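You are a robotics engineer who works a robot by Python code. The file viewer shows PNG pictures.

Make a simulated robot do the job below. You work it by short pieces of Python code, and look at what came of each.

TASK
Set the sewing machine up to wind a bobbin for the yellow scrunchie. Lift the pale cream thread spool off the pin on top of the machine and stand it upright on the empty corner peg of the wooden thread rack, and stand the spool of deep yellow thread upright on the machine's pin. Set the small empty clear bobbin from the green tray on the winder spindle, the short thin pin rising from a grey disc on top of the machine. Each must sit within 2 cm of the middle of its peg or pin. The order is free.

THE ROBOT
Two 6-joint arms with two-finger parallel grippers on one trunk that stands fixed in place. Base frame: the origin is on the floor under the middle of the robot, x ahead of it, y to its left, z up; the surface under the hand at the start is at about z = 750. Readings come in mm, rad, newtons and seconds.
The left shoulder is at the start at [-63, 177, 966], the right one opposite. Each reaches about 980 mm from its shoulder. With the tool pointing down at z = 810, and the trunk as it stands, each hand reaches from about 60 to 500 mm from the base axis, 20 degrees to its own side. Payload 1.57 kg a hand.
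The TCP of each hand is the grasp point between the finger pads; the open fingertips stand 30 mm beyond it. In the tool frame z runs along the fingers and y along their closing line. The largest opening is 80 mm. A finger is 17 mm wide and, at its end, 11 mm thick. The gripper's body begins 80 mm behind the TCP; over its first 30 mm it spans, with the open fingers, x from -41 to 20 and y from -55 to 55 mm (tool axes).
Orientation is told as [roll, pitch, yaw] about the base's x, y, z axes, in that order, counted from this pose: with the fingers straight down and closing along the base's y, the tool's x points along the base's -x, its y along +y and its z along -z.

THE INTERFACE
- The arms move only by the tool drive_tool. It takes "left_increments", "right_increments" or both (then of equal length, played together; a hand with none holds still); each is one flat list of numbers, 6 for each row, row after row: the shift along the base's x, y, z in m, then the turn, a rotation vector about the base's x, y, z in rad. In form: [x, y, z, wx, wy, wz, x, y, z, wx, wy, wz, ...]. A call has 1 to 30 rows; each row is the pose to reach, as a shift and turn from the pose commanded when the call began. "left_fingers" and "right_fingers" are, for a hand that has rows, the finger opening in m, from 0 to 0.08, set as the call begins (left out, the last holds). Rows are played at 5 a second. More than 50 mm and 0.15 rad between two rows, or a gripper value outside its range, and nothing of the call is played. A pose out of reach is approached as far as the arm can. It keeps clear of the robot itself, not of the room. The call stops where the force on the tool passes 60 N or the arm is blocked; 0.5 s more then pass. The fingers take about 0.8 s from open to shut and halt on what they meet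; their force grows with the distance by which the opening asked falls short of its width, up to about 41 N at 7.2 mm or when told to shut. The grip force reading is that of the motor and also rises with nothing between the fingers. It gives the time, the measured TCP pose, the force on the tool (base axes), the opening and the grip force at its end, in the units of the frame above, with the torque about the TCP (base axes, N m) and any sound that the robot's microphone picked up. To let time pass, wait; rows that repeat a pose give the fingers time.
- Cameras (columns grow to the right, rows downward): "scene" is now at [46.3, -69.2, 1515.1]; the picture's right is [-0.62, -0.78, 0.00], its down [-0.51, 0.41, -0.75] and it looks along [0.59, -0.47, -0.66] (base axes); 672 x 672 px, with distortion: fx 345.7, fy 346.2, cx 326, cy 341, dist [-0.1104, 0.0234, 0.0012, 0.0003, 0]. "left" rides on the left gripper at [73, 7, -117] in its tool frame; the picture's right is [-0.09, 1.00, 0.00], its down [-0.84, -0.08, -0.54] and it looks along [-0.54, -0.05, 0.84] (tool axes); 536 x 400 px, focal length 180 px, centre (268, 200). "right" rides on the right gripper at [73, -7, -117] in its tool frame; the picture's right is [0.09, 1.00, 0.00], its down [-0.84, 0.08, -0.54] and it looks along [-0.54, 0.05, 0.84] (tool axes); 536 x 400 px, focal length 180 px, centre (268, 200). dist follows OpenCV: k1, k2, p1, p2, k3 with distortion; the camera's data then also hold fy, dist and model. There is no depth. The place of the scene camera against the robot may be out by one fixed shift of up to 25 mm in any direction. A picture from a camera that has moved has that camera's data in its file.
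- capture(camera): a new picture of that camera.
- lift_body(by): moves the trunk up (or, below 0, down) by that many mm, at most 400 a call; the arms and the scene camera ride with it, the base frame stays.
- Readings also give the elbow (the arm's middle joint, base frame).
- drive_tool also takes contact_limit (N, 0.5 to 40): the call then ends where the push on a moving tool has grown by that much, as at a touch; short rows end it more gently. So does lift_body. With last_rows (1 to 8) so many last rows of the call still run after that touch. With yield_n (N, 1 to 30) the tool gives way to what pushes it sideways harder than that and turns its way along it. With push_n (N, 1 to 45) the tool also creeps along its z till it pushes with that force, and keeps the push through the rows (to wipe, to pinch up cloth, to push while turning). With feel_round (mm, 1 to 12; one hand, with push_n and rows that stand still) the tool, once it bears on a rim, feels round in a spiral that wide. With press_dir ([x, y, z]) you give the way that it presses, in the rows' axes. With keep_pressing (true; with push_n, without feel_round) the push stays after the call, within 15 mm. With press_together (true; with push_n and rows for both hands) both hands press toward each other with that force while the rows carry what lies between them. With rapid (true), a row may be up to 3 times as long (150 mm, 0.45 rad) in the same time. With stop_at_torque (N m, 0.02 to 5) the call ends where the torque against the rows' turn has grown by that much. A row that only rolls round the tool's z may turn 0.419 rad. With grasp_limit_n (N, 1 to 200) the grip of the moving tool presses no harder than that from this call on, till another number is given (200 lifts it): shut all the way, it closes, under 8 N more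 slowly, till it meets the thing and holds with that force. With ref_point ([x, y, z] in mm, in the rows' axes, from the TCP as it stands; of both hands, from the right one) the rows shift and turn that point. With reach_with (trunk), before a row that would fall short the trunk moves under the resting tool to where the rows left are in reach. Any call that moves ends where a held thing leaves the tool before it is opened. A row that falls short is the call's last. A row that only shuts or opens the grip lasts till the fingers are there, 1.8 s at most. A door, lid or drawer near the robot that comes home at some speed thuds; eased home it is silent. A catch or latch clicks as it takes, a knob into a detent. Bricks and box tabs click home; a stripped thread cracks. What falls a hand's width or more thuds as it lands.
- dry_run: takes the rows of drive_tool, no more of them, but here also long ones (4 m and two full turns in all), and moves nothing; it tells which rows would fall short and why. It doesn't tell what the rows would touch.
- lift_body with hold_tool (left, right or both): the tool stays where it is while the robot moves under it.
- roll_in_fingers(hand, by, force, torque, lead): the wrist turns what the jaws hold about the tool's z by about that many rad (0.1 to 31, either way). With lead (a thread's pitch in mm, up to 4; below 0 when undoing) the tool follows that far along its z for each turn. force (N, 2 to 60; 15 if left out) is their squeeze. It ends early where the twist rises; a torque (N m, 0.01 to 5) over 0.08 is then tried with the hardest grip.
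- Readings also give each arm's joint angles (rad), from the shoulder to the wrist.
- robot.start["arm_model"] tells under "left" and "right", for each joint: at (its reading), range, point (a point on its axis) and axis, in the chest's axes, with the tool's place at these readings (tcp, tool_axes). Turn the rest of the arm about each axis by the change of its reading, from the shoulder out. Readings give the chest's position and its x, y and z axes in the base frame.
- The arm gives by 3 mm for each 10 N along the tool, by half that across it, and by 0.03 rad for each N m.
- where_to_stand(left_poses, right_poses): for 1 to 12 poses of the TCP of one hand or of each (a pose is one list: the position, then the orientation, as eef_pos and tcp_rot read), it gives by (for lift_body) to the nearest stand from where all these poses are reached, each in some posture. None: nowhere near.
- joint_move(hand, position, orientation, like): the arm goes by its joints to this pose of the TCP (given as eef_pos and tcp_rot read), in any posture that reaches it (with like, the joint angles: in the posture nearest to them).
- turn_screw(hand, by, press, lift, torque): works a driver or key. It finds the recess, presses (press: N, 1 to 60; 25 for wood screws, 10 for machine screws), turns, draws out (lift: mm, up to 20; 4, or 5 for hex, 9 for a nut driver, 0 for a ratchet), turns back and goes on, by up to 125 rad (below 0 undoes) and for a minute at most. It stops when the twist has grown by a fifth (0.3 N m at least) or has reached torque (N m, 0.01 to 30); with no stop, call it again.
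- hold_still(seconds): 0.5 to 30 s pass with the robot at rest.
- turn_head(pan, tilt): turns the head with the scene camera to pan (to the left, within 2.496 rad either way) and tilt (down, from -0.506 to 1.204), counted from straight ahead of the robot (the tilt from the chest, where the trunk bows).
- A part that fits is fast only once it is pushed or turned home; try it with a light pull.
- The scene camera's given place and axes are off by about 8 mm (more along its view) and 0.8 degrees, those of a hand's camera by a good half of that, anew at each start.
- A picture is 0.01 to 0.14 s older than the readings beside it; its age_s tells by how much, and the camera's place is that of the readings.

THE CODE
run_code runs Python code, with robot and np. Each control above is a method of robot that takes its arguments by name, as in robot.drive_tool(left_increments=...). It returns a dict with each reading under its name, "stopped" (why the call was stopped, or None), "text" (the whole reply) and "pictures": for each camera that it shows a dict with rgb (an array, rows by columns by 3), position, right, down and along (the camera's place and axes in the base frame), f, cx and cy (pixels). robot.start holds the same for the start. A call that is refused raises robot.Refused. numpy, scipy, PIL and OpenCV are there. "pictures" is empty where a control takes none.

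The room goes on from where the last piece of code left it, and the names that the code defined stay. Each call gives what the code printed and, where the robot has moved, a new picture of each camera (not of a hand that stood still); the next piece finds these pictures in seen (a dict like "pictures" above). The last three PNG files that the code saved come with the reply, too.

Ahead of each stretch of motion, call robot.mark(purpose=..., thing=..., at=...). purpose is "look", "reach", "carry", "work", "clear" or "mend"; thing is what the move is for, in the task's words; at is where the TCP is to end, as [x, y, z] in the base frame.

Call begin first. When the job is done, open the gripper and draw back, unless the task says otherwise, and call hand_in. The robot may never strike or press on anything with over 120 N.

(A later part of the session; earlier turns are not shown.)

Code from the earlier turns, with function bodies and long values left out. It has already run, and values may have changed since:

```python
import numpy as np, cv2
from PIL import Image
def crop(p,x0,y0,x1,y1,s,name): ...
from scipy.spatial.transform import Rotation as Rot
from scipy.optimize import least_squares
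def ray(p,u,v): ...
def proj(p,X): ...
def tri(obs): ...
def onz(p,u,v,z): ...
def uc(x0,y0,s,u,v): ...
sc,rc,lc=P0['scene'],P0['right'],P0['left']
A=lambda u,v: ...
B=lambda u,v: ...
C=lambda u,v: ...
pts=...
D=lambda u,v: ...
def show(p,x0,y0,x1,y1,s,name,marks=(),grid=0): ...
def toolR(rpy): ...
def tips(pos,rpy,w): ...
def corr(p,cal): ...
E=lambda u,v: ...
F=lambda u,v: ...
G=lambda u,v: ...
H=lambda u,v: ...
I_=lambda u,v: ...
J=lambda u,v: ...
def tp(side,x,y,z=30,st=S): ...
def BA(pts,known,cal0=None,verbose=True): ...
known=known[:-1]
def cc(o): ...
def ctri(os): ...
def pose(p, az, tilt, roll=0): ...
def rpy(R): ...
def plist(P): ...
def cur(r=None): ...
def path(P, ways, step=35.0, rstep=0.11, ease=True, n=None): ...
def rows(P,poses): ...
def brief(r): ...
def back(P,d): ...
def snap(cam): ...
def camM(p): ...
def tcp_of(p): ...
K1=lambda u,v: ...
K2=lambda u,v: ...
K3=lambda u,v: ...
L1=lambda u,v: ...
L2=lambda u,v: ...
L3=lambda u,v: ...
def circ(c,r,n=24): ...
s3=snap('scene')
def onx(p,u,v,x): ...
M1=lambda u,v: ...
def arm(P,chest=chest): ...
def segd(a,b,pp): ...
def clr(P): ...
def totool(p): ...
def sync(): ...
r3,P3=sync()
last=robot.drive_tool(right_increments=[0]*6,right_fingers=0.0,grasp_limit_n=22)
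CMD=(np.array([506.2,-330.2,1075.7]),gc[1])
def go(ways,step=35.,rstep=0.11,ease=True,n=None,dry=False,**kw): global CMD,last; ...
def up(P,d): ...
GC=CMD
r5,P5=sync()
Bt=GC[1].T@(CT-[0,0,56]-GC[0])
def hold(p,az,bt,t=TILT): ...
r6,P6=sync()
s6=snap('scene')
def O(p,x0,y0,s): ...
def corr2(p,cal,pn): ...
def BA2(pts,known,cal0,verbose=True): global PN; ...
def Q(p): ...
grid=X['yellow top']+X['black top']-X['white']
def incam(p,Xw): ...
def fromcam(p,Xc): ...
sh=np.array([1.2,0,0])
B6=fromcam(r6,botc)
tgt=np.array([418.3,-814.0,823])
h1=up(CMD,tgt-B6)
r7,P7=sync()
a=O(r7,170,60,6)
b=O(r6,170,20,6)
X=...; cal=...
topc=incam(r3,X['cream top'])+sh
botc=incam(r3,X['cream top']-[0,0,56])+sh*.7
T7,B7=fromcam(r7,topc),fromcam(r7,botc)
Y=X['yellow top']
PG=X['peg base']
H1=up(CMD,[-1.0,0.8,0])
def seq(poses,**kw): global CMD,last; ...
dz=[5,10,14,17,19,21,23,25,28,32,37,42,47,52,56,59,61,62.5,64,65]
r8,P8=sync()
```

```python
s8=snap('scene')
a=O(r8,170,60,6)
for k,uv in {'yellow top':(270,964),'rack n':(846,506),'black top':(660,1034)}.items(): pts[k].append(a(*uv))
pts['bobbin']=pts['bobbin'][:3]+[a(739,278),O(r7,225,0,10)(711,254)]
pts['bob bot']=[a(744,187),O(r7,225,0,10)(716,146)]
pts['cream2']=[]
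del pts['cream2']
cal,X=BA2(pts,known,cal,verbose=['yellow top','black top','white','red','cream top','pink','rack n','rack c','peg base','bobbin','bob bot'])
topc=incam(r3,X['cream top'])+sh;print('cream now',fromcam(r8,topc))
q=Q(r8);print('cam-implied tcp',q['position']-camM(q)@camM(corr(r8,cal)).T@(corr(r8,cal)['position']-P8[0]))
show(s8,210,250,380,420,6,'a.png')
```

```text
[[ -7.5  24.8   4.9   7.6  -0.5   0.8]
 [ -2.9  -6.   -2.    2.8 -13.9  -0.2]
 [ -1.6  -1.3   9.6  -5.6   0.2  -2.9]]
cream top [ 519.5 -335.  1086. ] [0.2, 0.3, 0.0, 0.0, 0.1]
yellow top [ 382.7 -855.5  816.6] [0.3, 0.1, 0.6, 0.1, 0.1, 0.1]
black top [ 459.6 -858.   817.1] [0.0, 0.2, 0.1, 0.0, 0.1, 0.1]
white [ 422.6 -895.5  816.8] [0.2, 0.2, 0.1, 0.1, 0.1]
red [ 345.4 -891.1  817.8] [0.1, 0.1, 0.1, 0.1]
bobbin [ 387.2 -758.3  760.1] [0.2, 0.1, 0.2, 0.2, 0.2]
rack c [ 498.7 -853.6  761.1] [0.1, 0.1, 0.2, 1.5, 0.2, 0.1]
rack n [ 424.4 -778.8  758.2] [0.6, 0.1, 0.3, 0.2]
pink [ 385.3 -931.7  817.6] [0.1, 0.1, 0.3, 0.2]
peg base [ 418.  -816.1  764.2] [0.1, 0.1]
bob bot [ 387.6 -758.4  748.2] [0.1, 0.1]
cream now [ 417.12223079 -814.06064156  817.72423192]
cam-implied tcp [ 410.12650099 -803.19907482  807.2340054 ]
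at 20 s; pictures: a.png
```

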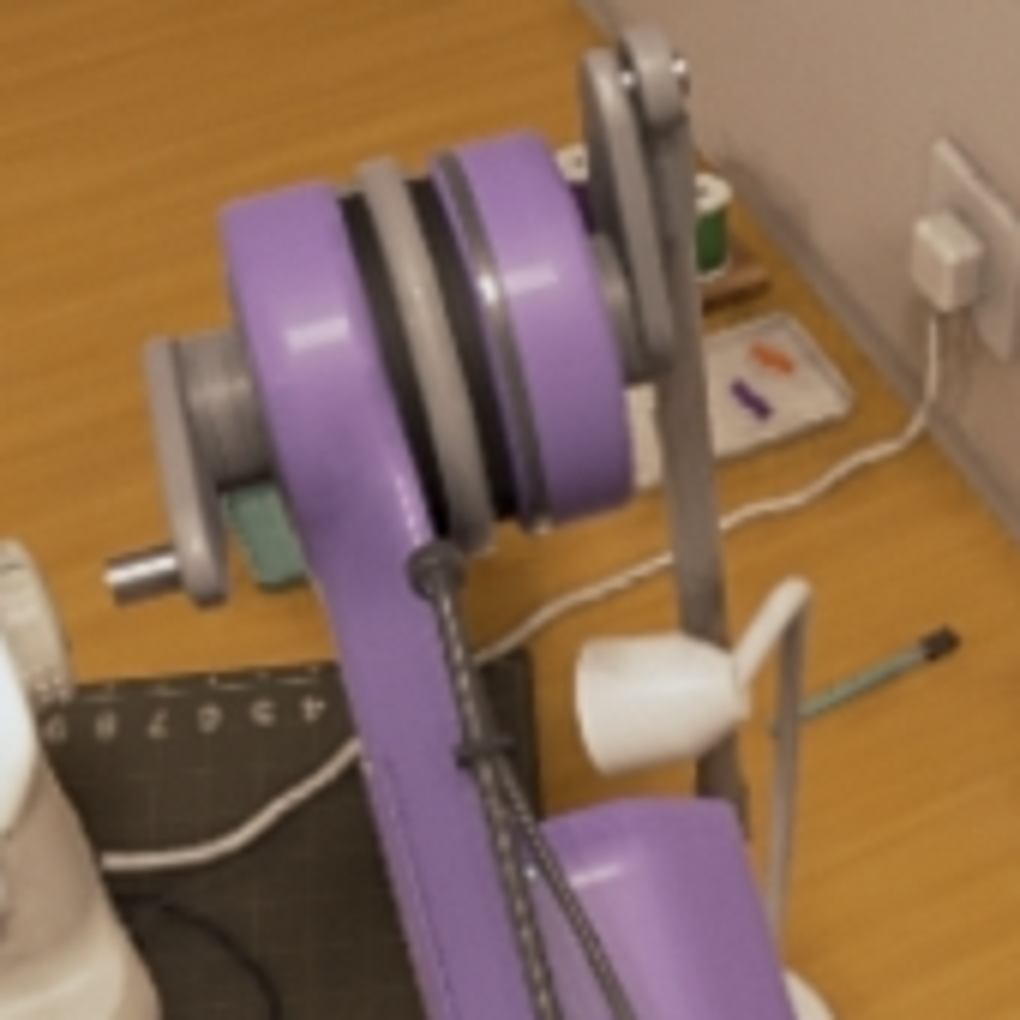

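```python
def pnp(p,obs):
    def mk(x):
        q=dict(p);M=camM(p)@Rot.from_rotvec(x[3:]*1e-3).as_matrix();q['position']=np.array(p['position'])+x[:3];q['right'],q['down'],q['along']=M.T;return q
    x0=np.r_[camM(sc)@cal[:3],cal[3:6]]
    s=least_squares(lambda x:np.r_[np.concatenate([(proj(mk(x),Xw)-uv)/.6 for Xw,uv in obs]),(x-x0)/[5,5,5,5,5,5]],x0,loss='soft_l1')
    print(s.x.round(1),s.fun[:-6].round(1));return mk(s.x)
q3=pnp(s3,[(X['lamp btn'],uc(290,320,7,282,798))])
show(s3,240,260,350,340,9,'a.png',[proj(q3,X[k]) for k in('yellow top','black top','green','orange','bobbin','rack c','red')])
show(s8,0,320,320,500,4,'b.png',[proj(q3,X[k]) for k in('spindle base','slider','cloth c','mat near','mat corner','redbit','dot')])
d=np.abs(s8['rgb'].astype(int)-s6['rgb'])[340:385,300:350].sum(2)
im=np.hstack([s[340:385,295:355] for s in (s3['rgb'],s6['rgb'],s8['rgb'])]);Image.fromarray(im).resize((1260,315),Image.BICUBIC).save('c.png')
```

```text
[ -5.1  12.6 -21.4   8.7  -0.2   0.7] [ 0.  -0.1]
at 20 s; pictures: a.png, b.png, c.png
```

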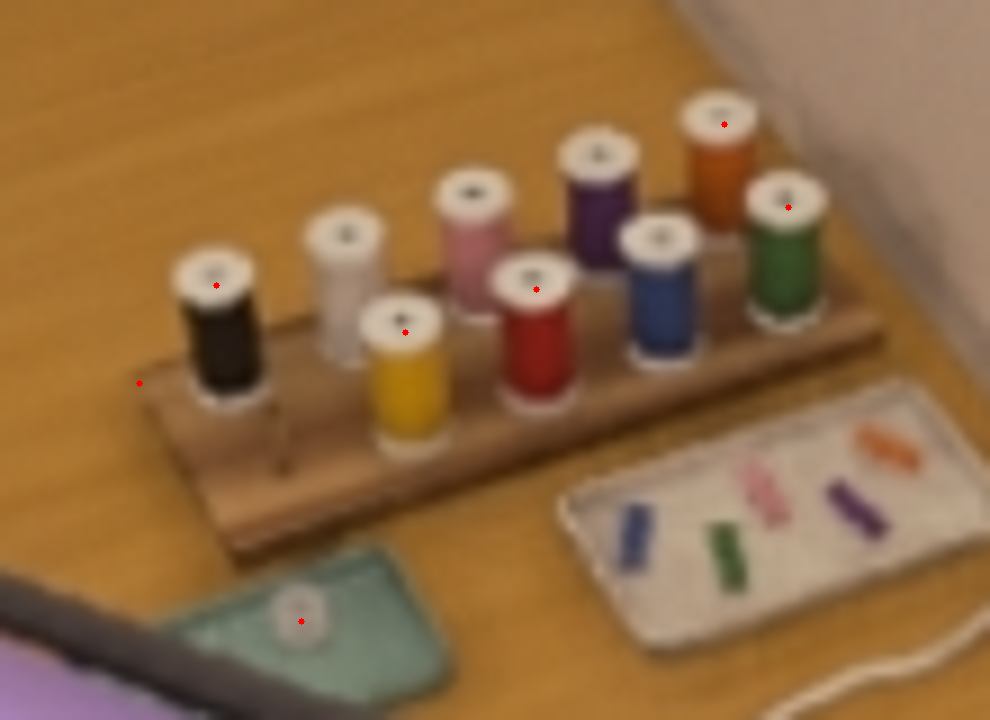

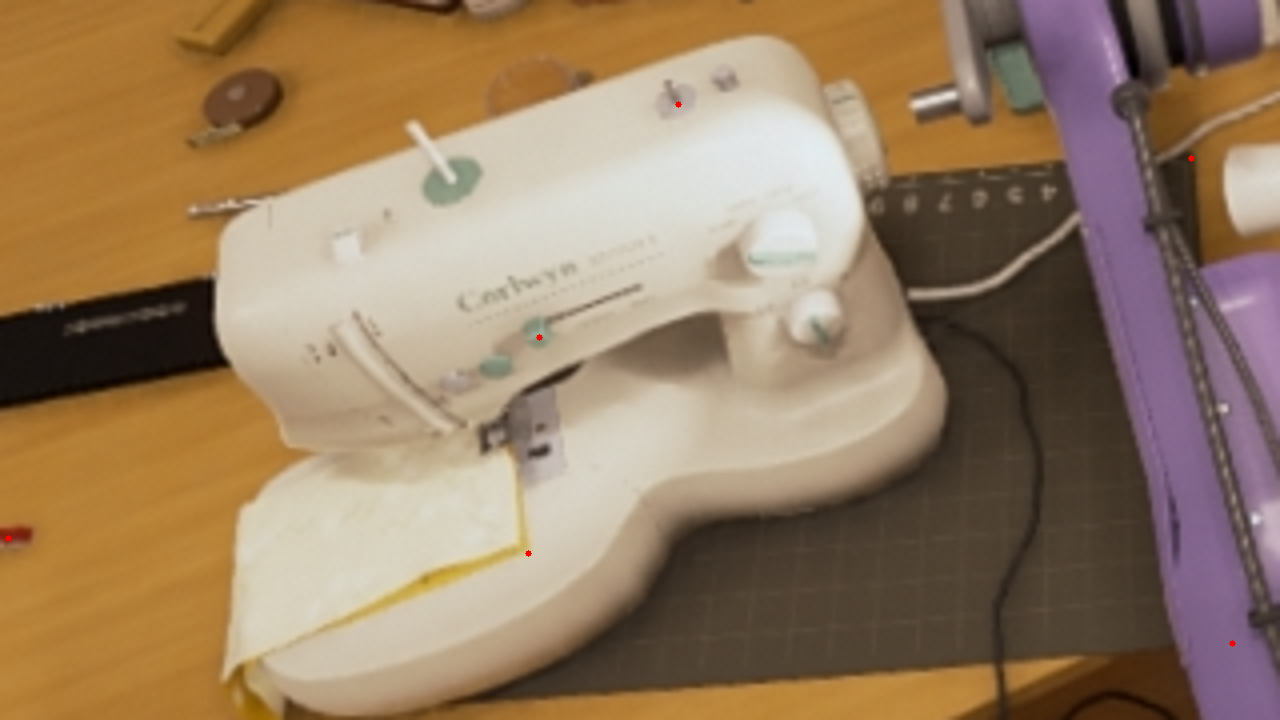

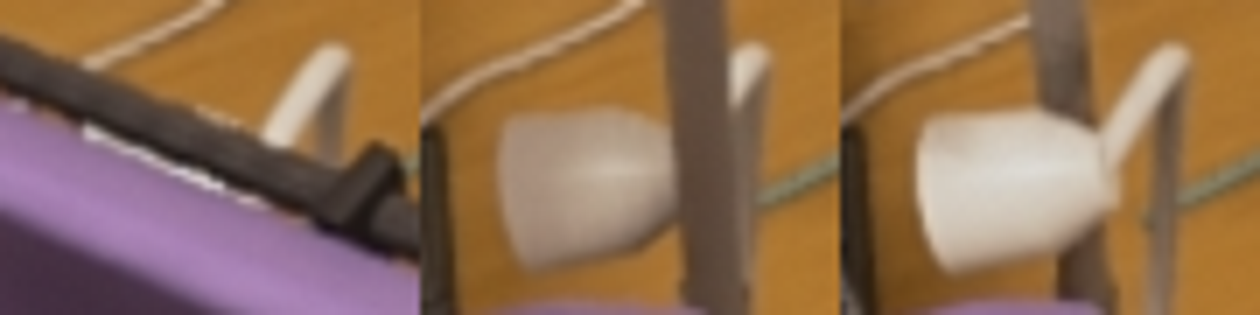

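```python
u9=lambda u,v:uc(240,260,9,u,v);u4=lambda u,v:uc(0,320,4,u,v)
obs=[(X['lamp btn'],uc(290,320,7,282,798)),(X['yellow top'],u9(401,320)),(X['black top'],u9(214,275)),(X['red'],u9(533,278)),(X['pink'],u9(474,192)),(X['white'],u9(346,234)),(X['bobbin'],u9(299,609)),(X['spindle base'],u4(676,101)),(X['slider'],u4(538,332)),(X['cloth c'],u4(527,550)),(X['redbit'],u4(8,538))]
q3=pnp(s3,obs)
u6=lambda u,v:uc(210,250,6,u,v)
print('shade top rim',tri([(q3,*u6(590,642)),(Q(sc),*A(683,716)[1:]),(Q(rc),*E(352,102)[1:])]))
print('shade near rim',tri([(q3,*u6(603,770)),(Q(rc),*E(494,70)[1:])]))
for uv in[(797,588),(742,680)]:print('neck',onx(q3,*u6(*uv),97))
sh_,el,p5,w,_=arm(cur());e=(el-sh_)*[1,1,0];e/=np.linalg.norm(e);latr=np.array([e[1],-e[0],0])
def onplane(p,u,v,P0_,n):
    o,d=ray(p,u,v);return o+d*((P0_-o)@n)/(d@n)
fd=(p5-el)/np.linalg.norm(p5-el)
print(el,fd)
for L in(60,70,80): print(L,(onplane(q3,*u6(655,70),el+L*latr,latr)-el).round())
best=least_squares(lambda x:proj(q3,el+x[0]*latr+x[1]*fd)-u6(655,75),[70,100]);print(best.x,best.fun)
```

```text
[ -5.4  12.  -23.1   6.2  -0.3   2.7] [ 0.1 -1.8  0.2  0.4 -0.1  0.   0.1  0.2  0.1  0.1 -0.  -0.1 -0.   0.4
 -0.1 -0.2 -0.2  0.7  0.3  0.2 -0.3 -0.7]
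shade top rim (array([ 134.4, -440.3, 1083.1]), [0.8, 0.3, 1.2])
shade near rim (array([ 120.2, -405.2, 1070.2]), [1.3, 1.3])
neck [  97.  -534.2 1016.4]
neck [  97.  -470.  1043.4]
[ 163.42579024 -417.63373384 1208.4312171 ] [ 0.3697414  -0.58816121 -0.71927581]
60 [-47. -37.  71.]
70 [-36. -69.  47.]
80 [ -24. -100.   24.]
[   4.99950315 -350.01364636] [0.00000000e+00 3.41060513e-13]
at 20 s; pictures: none, as the robot has not moved
```

```python
l8=snap('left');show(l8,0,0,200,200,5,'a.png')
print(onplane(q3,*u6(655,70),el+70*latr,latr).round(),[onplane(q3,*u6(722,800),el+L*latr,latr).round() for L in(65,70,75)])
show(s8,290,240,430,560,3,'b.png');show(s6,290,220,430,560,3,'c.png')
```

```text
[ 128. -486. 1256.] [array([  90., -429., 1037.]), array([  95., -443., 1016.]), array([  99., -457.,  995.])]
at 20 s; pictures: a.png, b.png, c.png
```

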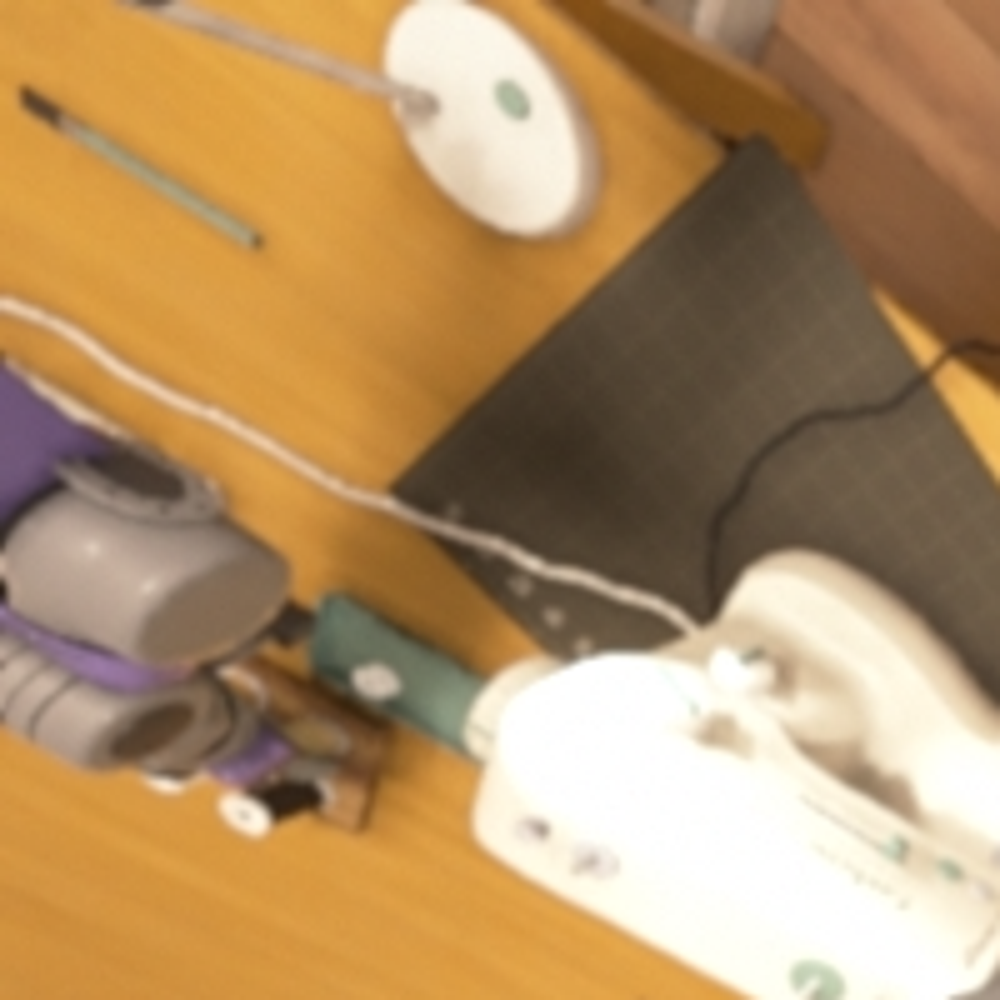

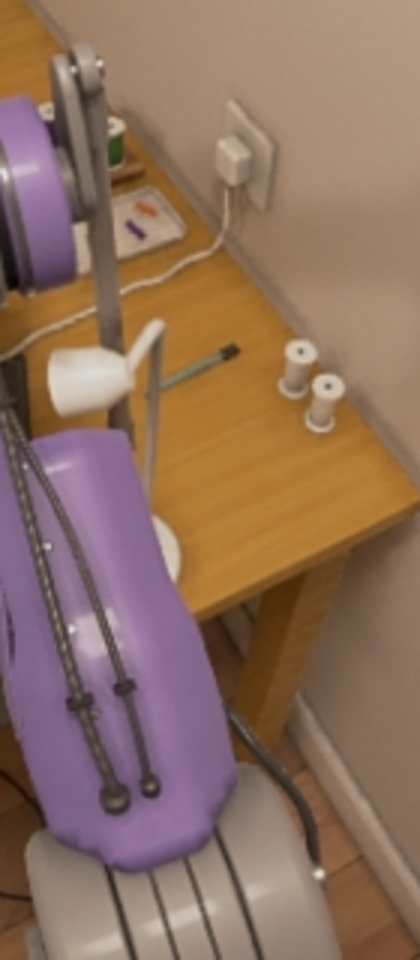

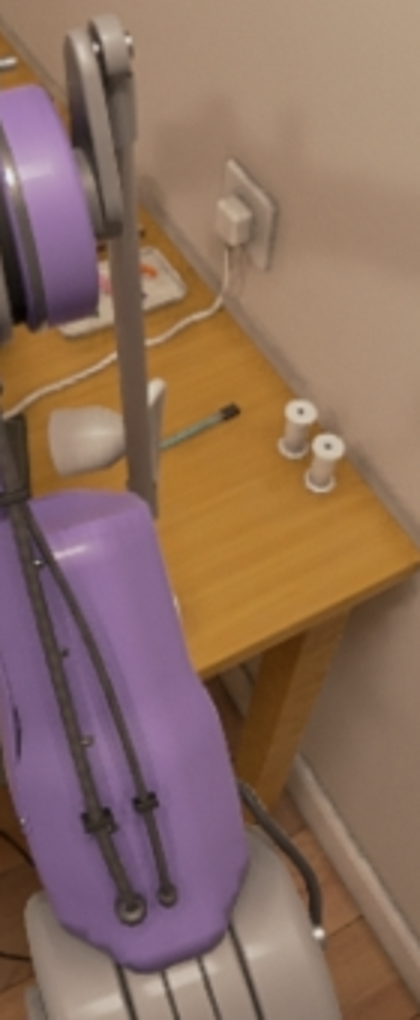

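```python
CMD=(np.array([H1[0][0],H1[0][1],807.5]),H1[1]);PLACE_C=CMD
robot.mark(purpose='clear',thing='pale cream thread spool',at=back(CMD,55)[0].tolist())
last=robot.drive_tool(right_increments=[0]*6,right_fingers=0.0375);brief(last)
r9=snap('right')
go([back(PLACE_C,55)],step=18)
cream_axis=PLACE_C[0]+PLACE_C[1]@Bt
ybase=cream_axis+[-36.5,-37.5,0]
GY=hold(ybase,-54,Bt)
preY=back(GY,55)
robot.mark(purpose='reach',thing='deep yellow thread spool',at=GY[0].tolist())
go([preY],step=16)
r10=snap('right');s10=snap('scene');print(clr(GY))
show(r10,170,60,350,240,6,'a.png')
im=np.hstack([s[335:395,295:365] for s in (s8['rgb'],s10['rgb'])]);Image.fromarray(im).resize((1120,480),Image.BICUBIC).save('b.png')
```

```text
stopped None | time 20.8 | right_eef_pos [412.4, -805.7, 807.9] | right_tcp_rot [-0.002, -0.697, -1.017] | right_ft_force [0.3, 0.1, 0.1] | right_wrist_torque [0.03, 0.01, -0.01] | right_width 37.7 | right_grasp_force 0.0 | right_joint angles [0.953, 1.04, 0.0, 2.339, 0.002, 0.834, 0.086] | right_elbow [165.7, -416.5, 1208.7] | chest position [-49.1, -0.3, 1048.8] | 
stopped None | time 22.0 | right_eef_pos [392.3, -776.8, 850.9] | right_tcp_rot [-0.002, -0.697, -1.017] | right_ft_force [-0.6, -0.3, 0.4] | right_wrist_torque [0.04, -0.01, 0.02] | right_width 37.7 | right_grasp_force 0.0 | right_joint angles [0.956, 0.876, 0.0, 2.358, 0.005, 0.834, 0.08] | right_elbow [148.3, -394.0, 1253.0] | chest position [-49.2, -0.1, 1048.8] | 
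stopped None | time 23.4 | right_eef_pos [353.6, -817.5, 849.2] | right_tcp_rot [0.003, -0.699, -0.952] | right_ft_force [-0.4, 0.0, 0.1] | right_wrist_torque [-0.01, 0.0, 0.01] | right_width 37.7 | right_grasp_force 0.0 | right_joint angles [1.065, 0.915, 0.0, 2.332, 0.162, 0.845, -0.155] | right_elbow [125.4, -416.6, 1248.6] | chest position [-49.1, -0.4, 1048.8] | 
{'el': array([ 141., -439., 1199.]), 'up': 75, 'fore': 76, 'wrist': 192, 'w': array([ 292., -730.,  976.])}
at 23 s; pictures: scene, right, a.png, b.png
```

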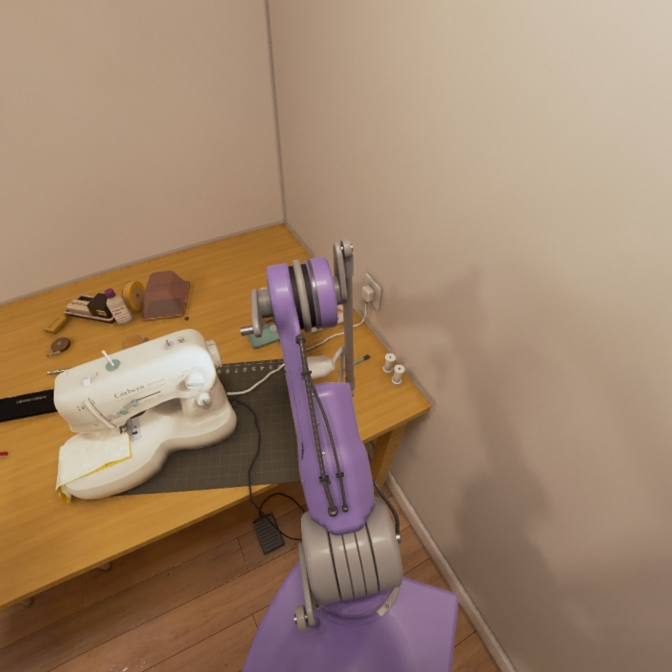

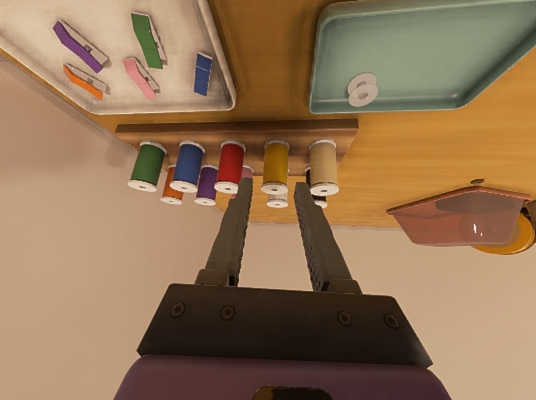

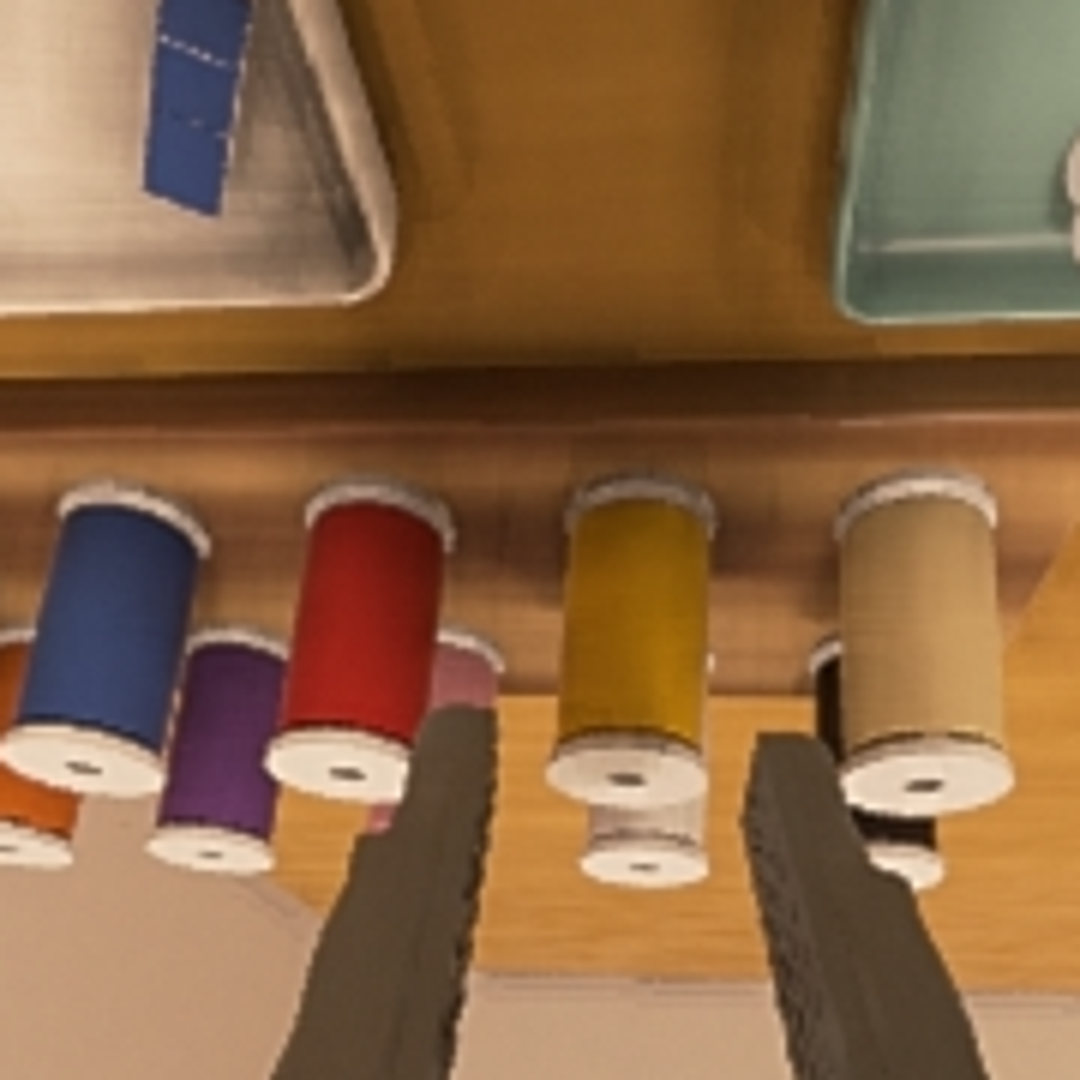

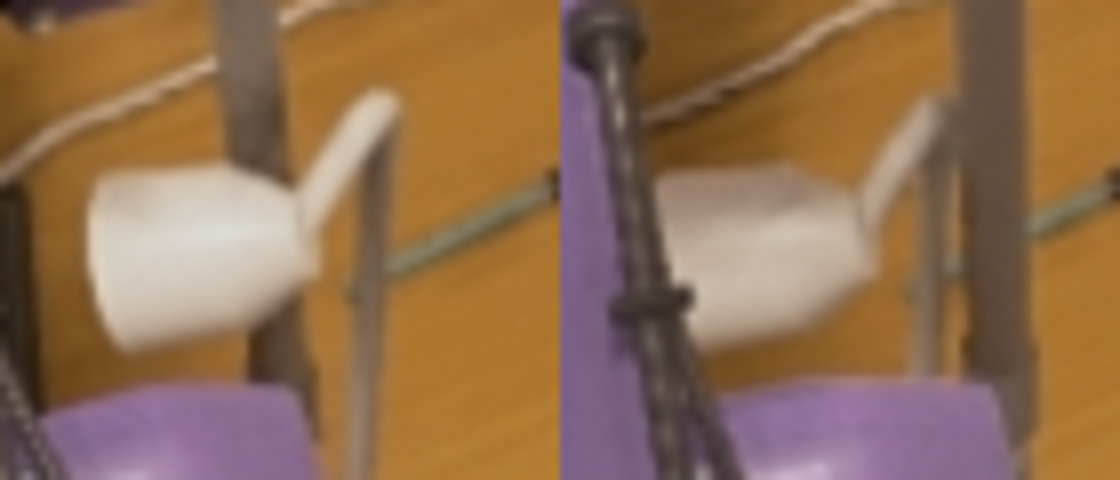

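```python
a=O(r10,170,60,6)
for k,uv in {'yellow top':(627,778),'white':(644,866),'red':(348,773)}.items(): pts[k].append(a(*uv))
pts['cream2']=[a(925,786),O(r8,170,60,6)(614,977)]
show(r10,335,60,395,120,14,'a.png')
cal,X=BA2(pts,known,cal,verbose=['yellow top','red','cream2','white','black top'])
topc=incam(r3,X['cream top'])+sh
q=Q(r10);zt=tcp_of(r10)[1][:,2]
exp=fromcam(r10,topc)+55*zt;print('expected',exp,'yellow',X['yellow top'],X['yellow top']-exp,tcp_of(r10)[1].T@(X['yellow top']-exp))
print((proj(q,exp)-[170,60])*6+2.5)
```

```text
[[ -7.4  24.8   4.9   7.4  -0.7   1. ]
 [ -2.9  -6.   -1.9   2.8 -13.9   0. ]
 [ -1.6  -1.3   9.6  -5.7   0.4  -2.8]]
yellow top [ 382.7 -855.   816.7] [0.3, 0.1, 0.6, 0.1, 0.1, 0.1, 0.1]
black top [ 459.5 -857.6  817.1] [0.0, 0.2, 0.1, 0.0, 0.1, 0.1]
white [ 422.7 -895.5  816.5] [0.2, 0.2, 0.1, 0.1, 0.1, 0.0]
red [ 345.5 -891.5  817.2] [0.2, 0.1, 0.1, 0.1, 0.1]
cream2 [ 420.1 -818.3  816.9] [0.0, 0.0]
expected [ 380.06514644 -855.65475666  817.59410403] yellow [ 382.67740532 -855.02609978  816.67688639] [ 2.61225887  0.62865688 -0.91721764] [-0.17646789  2.49007736  1.35231946]
[613.38088119 779.38316326]
at 23 s; pictures: a.png
```

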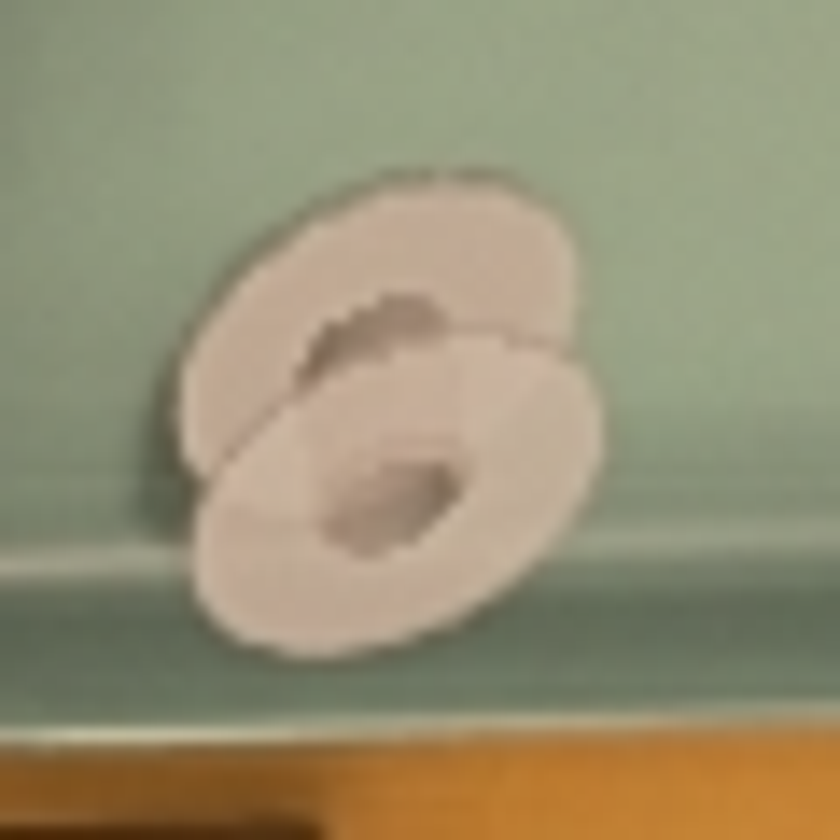

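```python
pts['bobbin'].append(O(r10,335,60,14)(394,508))
GY=up(GY,GY[1]@np.array([0,2.3,0.5]))
robot.mark(purpose='reach',thing='deep yellow thread spool',at=GY[0].tolist())
go([back(GY,46),GY],step=8,contact_limit=4)
r11=snap('right');s11=snap('scene')
show(r11,170,100,380,250,6,'a.png')
im=np.hstack([s[335:395,295:365] for s in (s8['rgb'],s11['rgb'])]);Image.fromarray(im).resize((1120,480),Image.BICUBIC).save('b.png')
```

```text
stopped None | time 26.1 | right_eef_pos [376.2, -842.8, 807.0] | right_tcp_rot [0.003, -0.699, -0.952] | right_ft_force [-0.5, 0.8, -0.4] | right_wrist_torque [0.0, -0.02, 0.01] | right_width 37.7 | right_grasp_force 0.1 | right_joint angles [1.049, 1.077, 0.0, 2.306, 0.147, 0.843, -0.133] | right_elbow [142.5, -437.8, 1198.6] | chest position [-49.1, -0.3, 1048.8] |
at 26 s; pictures: scene, right, a.png, b.png
```

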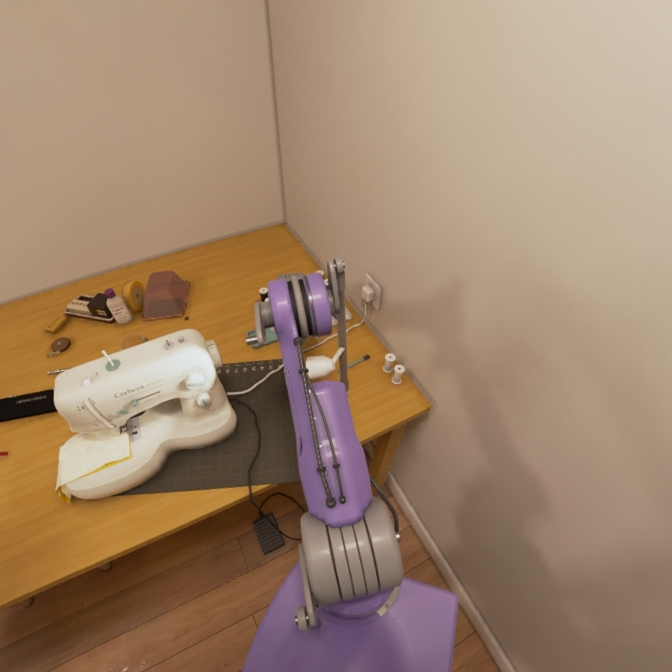

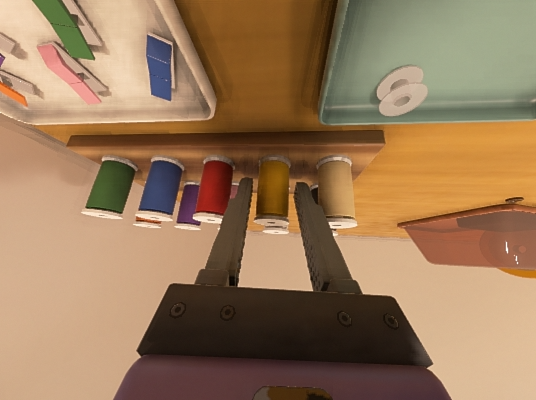

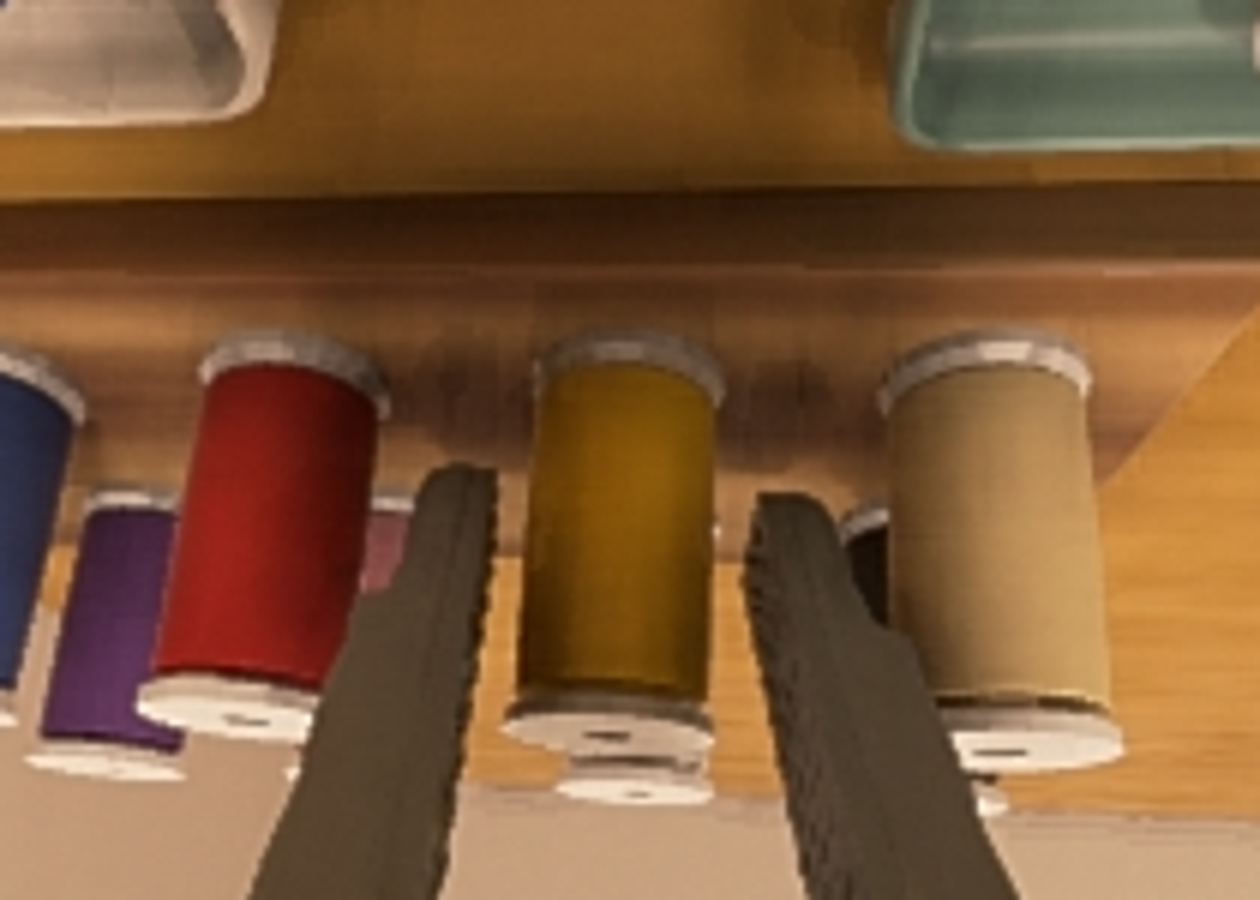

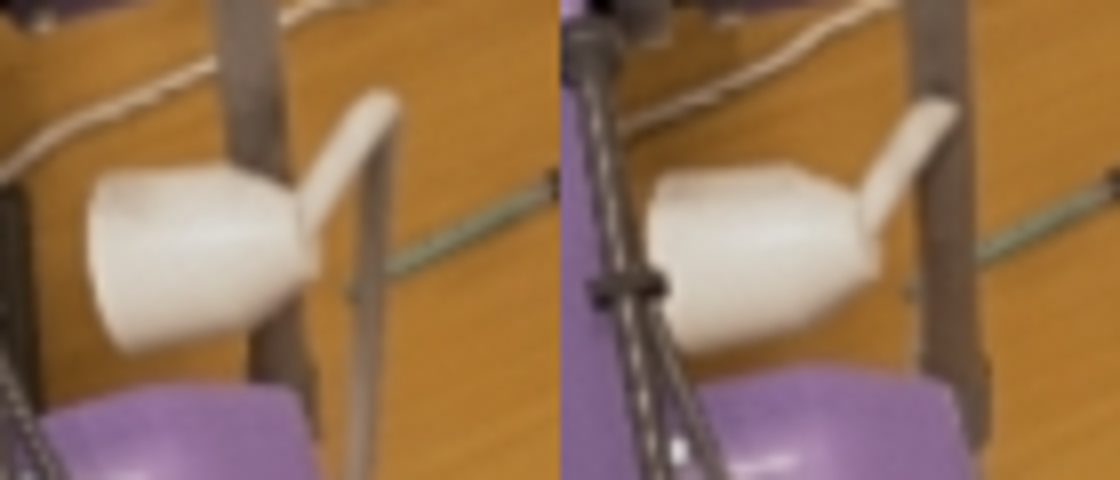

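```python
last=robot.drive_tool(right_increments=[0]*6,right_fingers=0.0,grasp_limit_n=22);brief(last)
r12=snap('right')
if 25<last['right_width']<31:
    robot.mark(purpose='carry',thing='deep yellow thread spool',at=up(GY,75)[0].tolist())
    go([up(GY,75)],step=15)
r13=snap('right')
im=np.hstack([s[140:240,235:315] for s in (r5['rgb'],r12['rgb'],r13['rgb'])]);Image.fromarray(im).resize((1440,600),Image.BICUBIC).save('b.png')
a=O(r5,210,70,6);b=O(s8,0,320,4)
pin=tri([(Q(r5),*a(408,197)[1:]),(q3,*b(451,181)[1:])]);pint=tri([(Q(r5),*a(397,408)[1:]),(q3,*b(412,125)[1:])]);print(pin,pint,X['cream top'])
```

```text
stopped None | time 27.1 | right_eef_pos [376.1, -843.0, 807.1] | right_tcp_rot [-0.001, -0.699, -0.944] | right_ft_force [-1.1, 1.1, -0.1] | right_wrist_torque [0.0, -0.01, 0.03] | right_width 27.6 | right_grasp_force 19.0 | right_joint angles [1.051, 1.077, 0.0, 2.306, 0.154, 0.843, -0.145] | right_elbow [140.9, -440.3, 1194.7] | chest position [-49.1, -0.3, 1048.8] | 
stopped None | time 28.8 | right_eef_pos [378.1, -841.6, 881.8] | right_tcp_rot [-0.001, -0.698, -0.94] | right_ft_force [0.8, 0.0, -0.7] | right_wrist_torque [0.03, -0.02, 0.03] | right_width 27.6 | right_grasp_force 19.6 | right_joint angles [1.054, 0.929, 0.0, 2.182, 0.157, 0.845, -0.15] | right_elbow [129.6, -418.0, 1246.2] | chest position [-49.1, -0.2, 1048.8] | 
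(array([ 520.9, -335.5, 1029. ]), [0.2, 0.2]) (array([ 517. , -334.6, 1075.9]), [0.4, 0.4]) [ 519.49031002 -334.98866298 1085.974949  ]
at 29 s; pictures: scene, right, b.png
```

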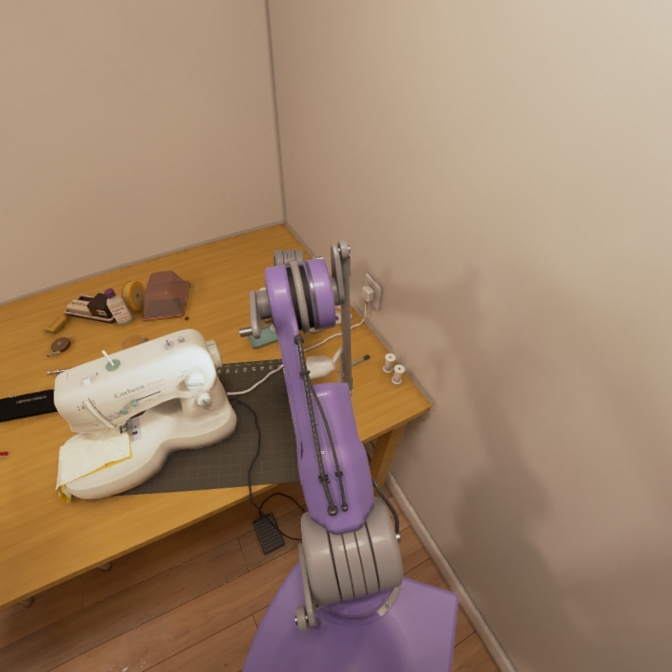

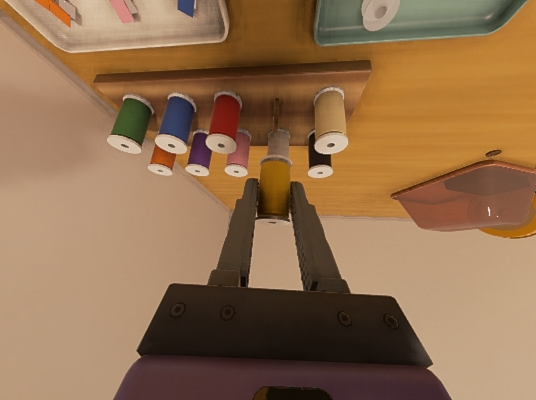

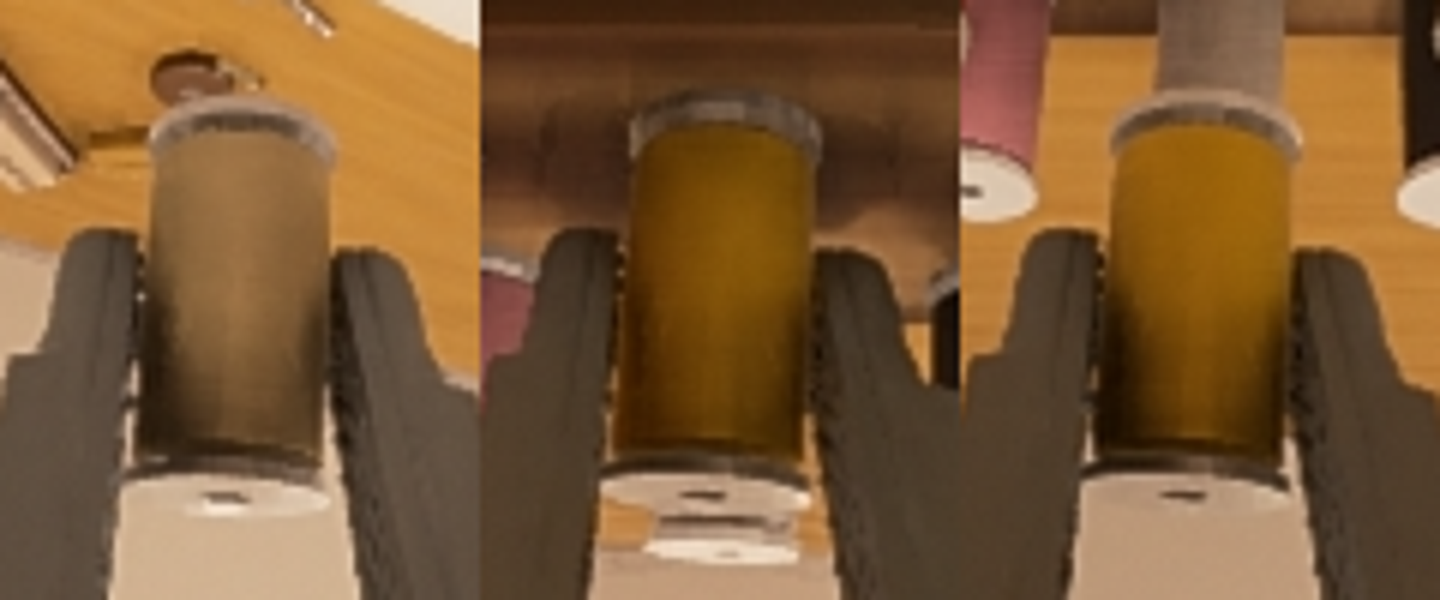

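```python
HV=up(GC,72)
wa=hold([410,-790,930],-52,Bt);wb=hold([480,-600,1090],-38,Bt)
go([wa,wb,HV],step=42,dry=True)
robot.mark(purpose='carry',thing='deep yellow thread spool',at=HV[0].tolist())
go([wa,wb,HV],step=42)
r14=snap('right')
im=np.hstack([s[70:240,235:335] for s in (r5['rgb'],r14['rgb'])]);Image.fromarray(im).resize((1200,1020),Image.BICUBIC).save('b.png')
```

```text
19 every row is in reach
lamp [(122, 114, 194), (135, 122, 194), (147, 132, 195), (159, 144, 196), (171, 154, 192), (183, 166, 192), (193, 181, 197), (203, 198, 208), (211, 218, 225), (218, 238, 246), (223, 254, 265), (227, 258, 265), (231, 262, 266), (233, 267, 270), (234, 273, 275), (235, 280, 281), (236, 286, 288), (236, 293, 295), (237, 301, 303)]
stopped None | time 33.2 | right_eef_pos [504.6, -330.8, 1145.3] | right_tcp_rot [0.01, -0.7, -0.266] | right_ft_force [-0.2, 0.9, -0.2] | right_wrist_torque [-0.02, -0.01, 0.06] | right_width 27.6 | right_grasp_force 18.9 | right_joint angles [0.312, -0.08, 0.0, 1.726, 0.075, 0.806, -0.072] | right_elbow [-21.5, -168.3, 1391.1] | chest position [-49.0, -0.5, 1048.8] |
at 33 s; pictures: scene, right, b.png
```

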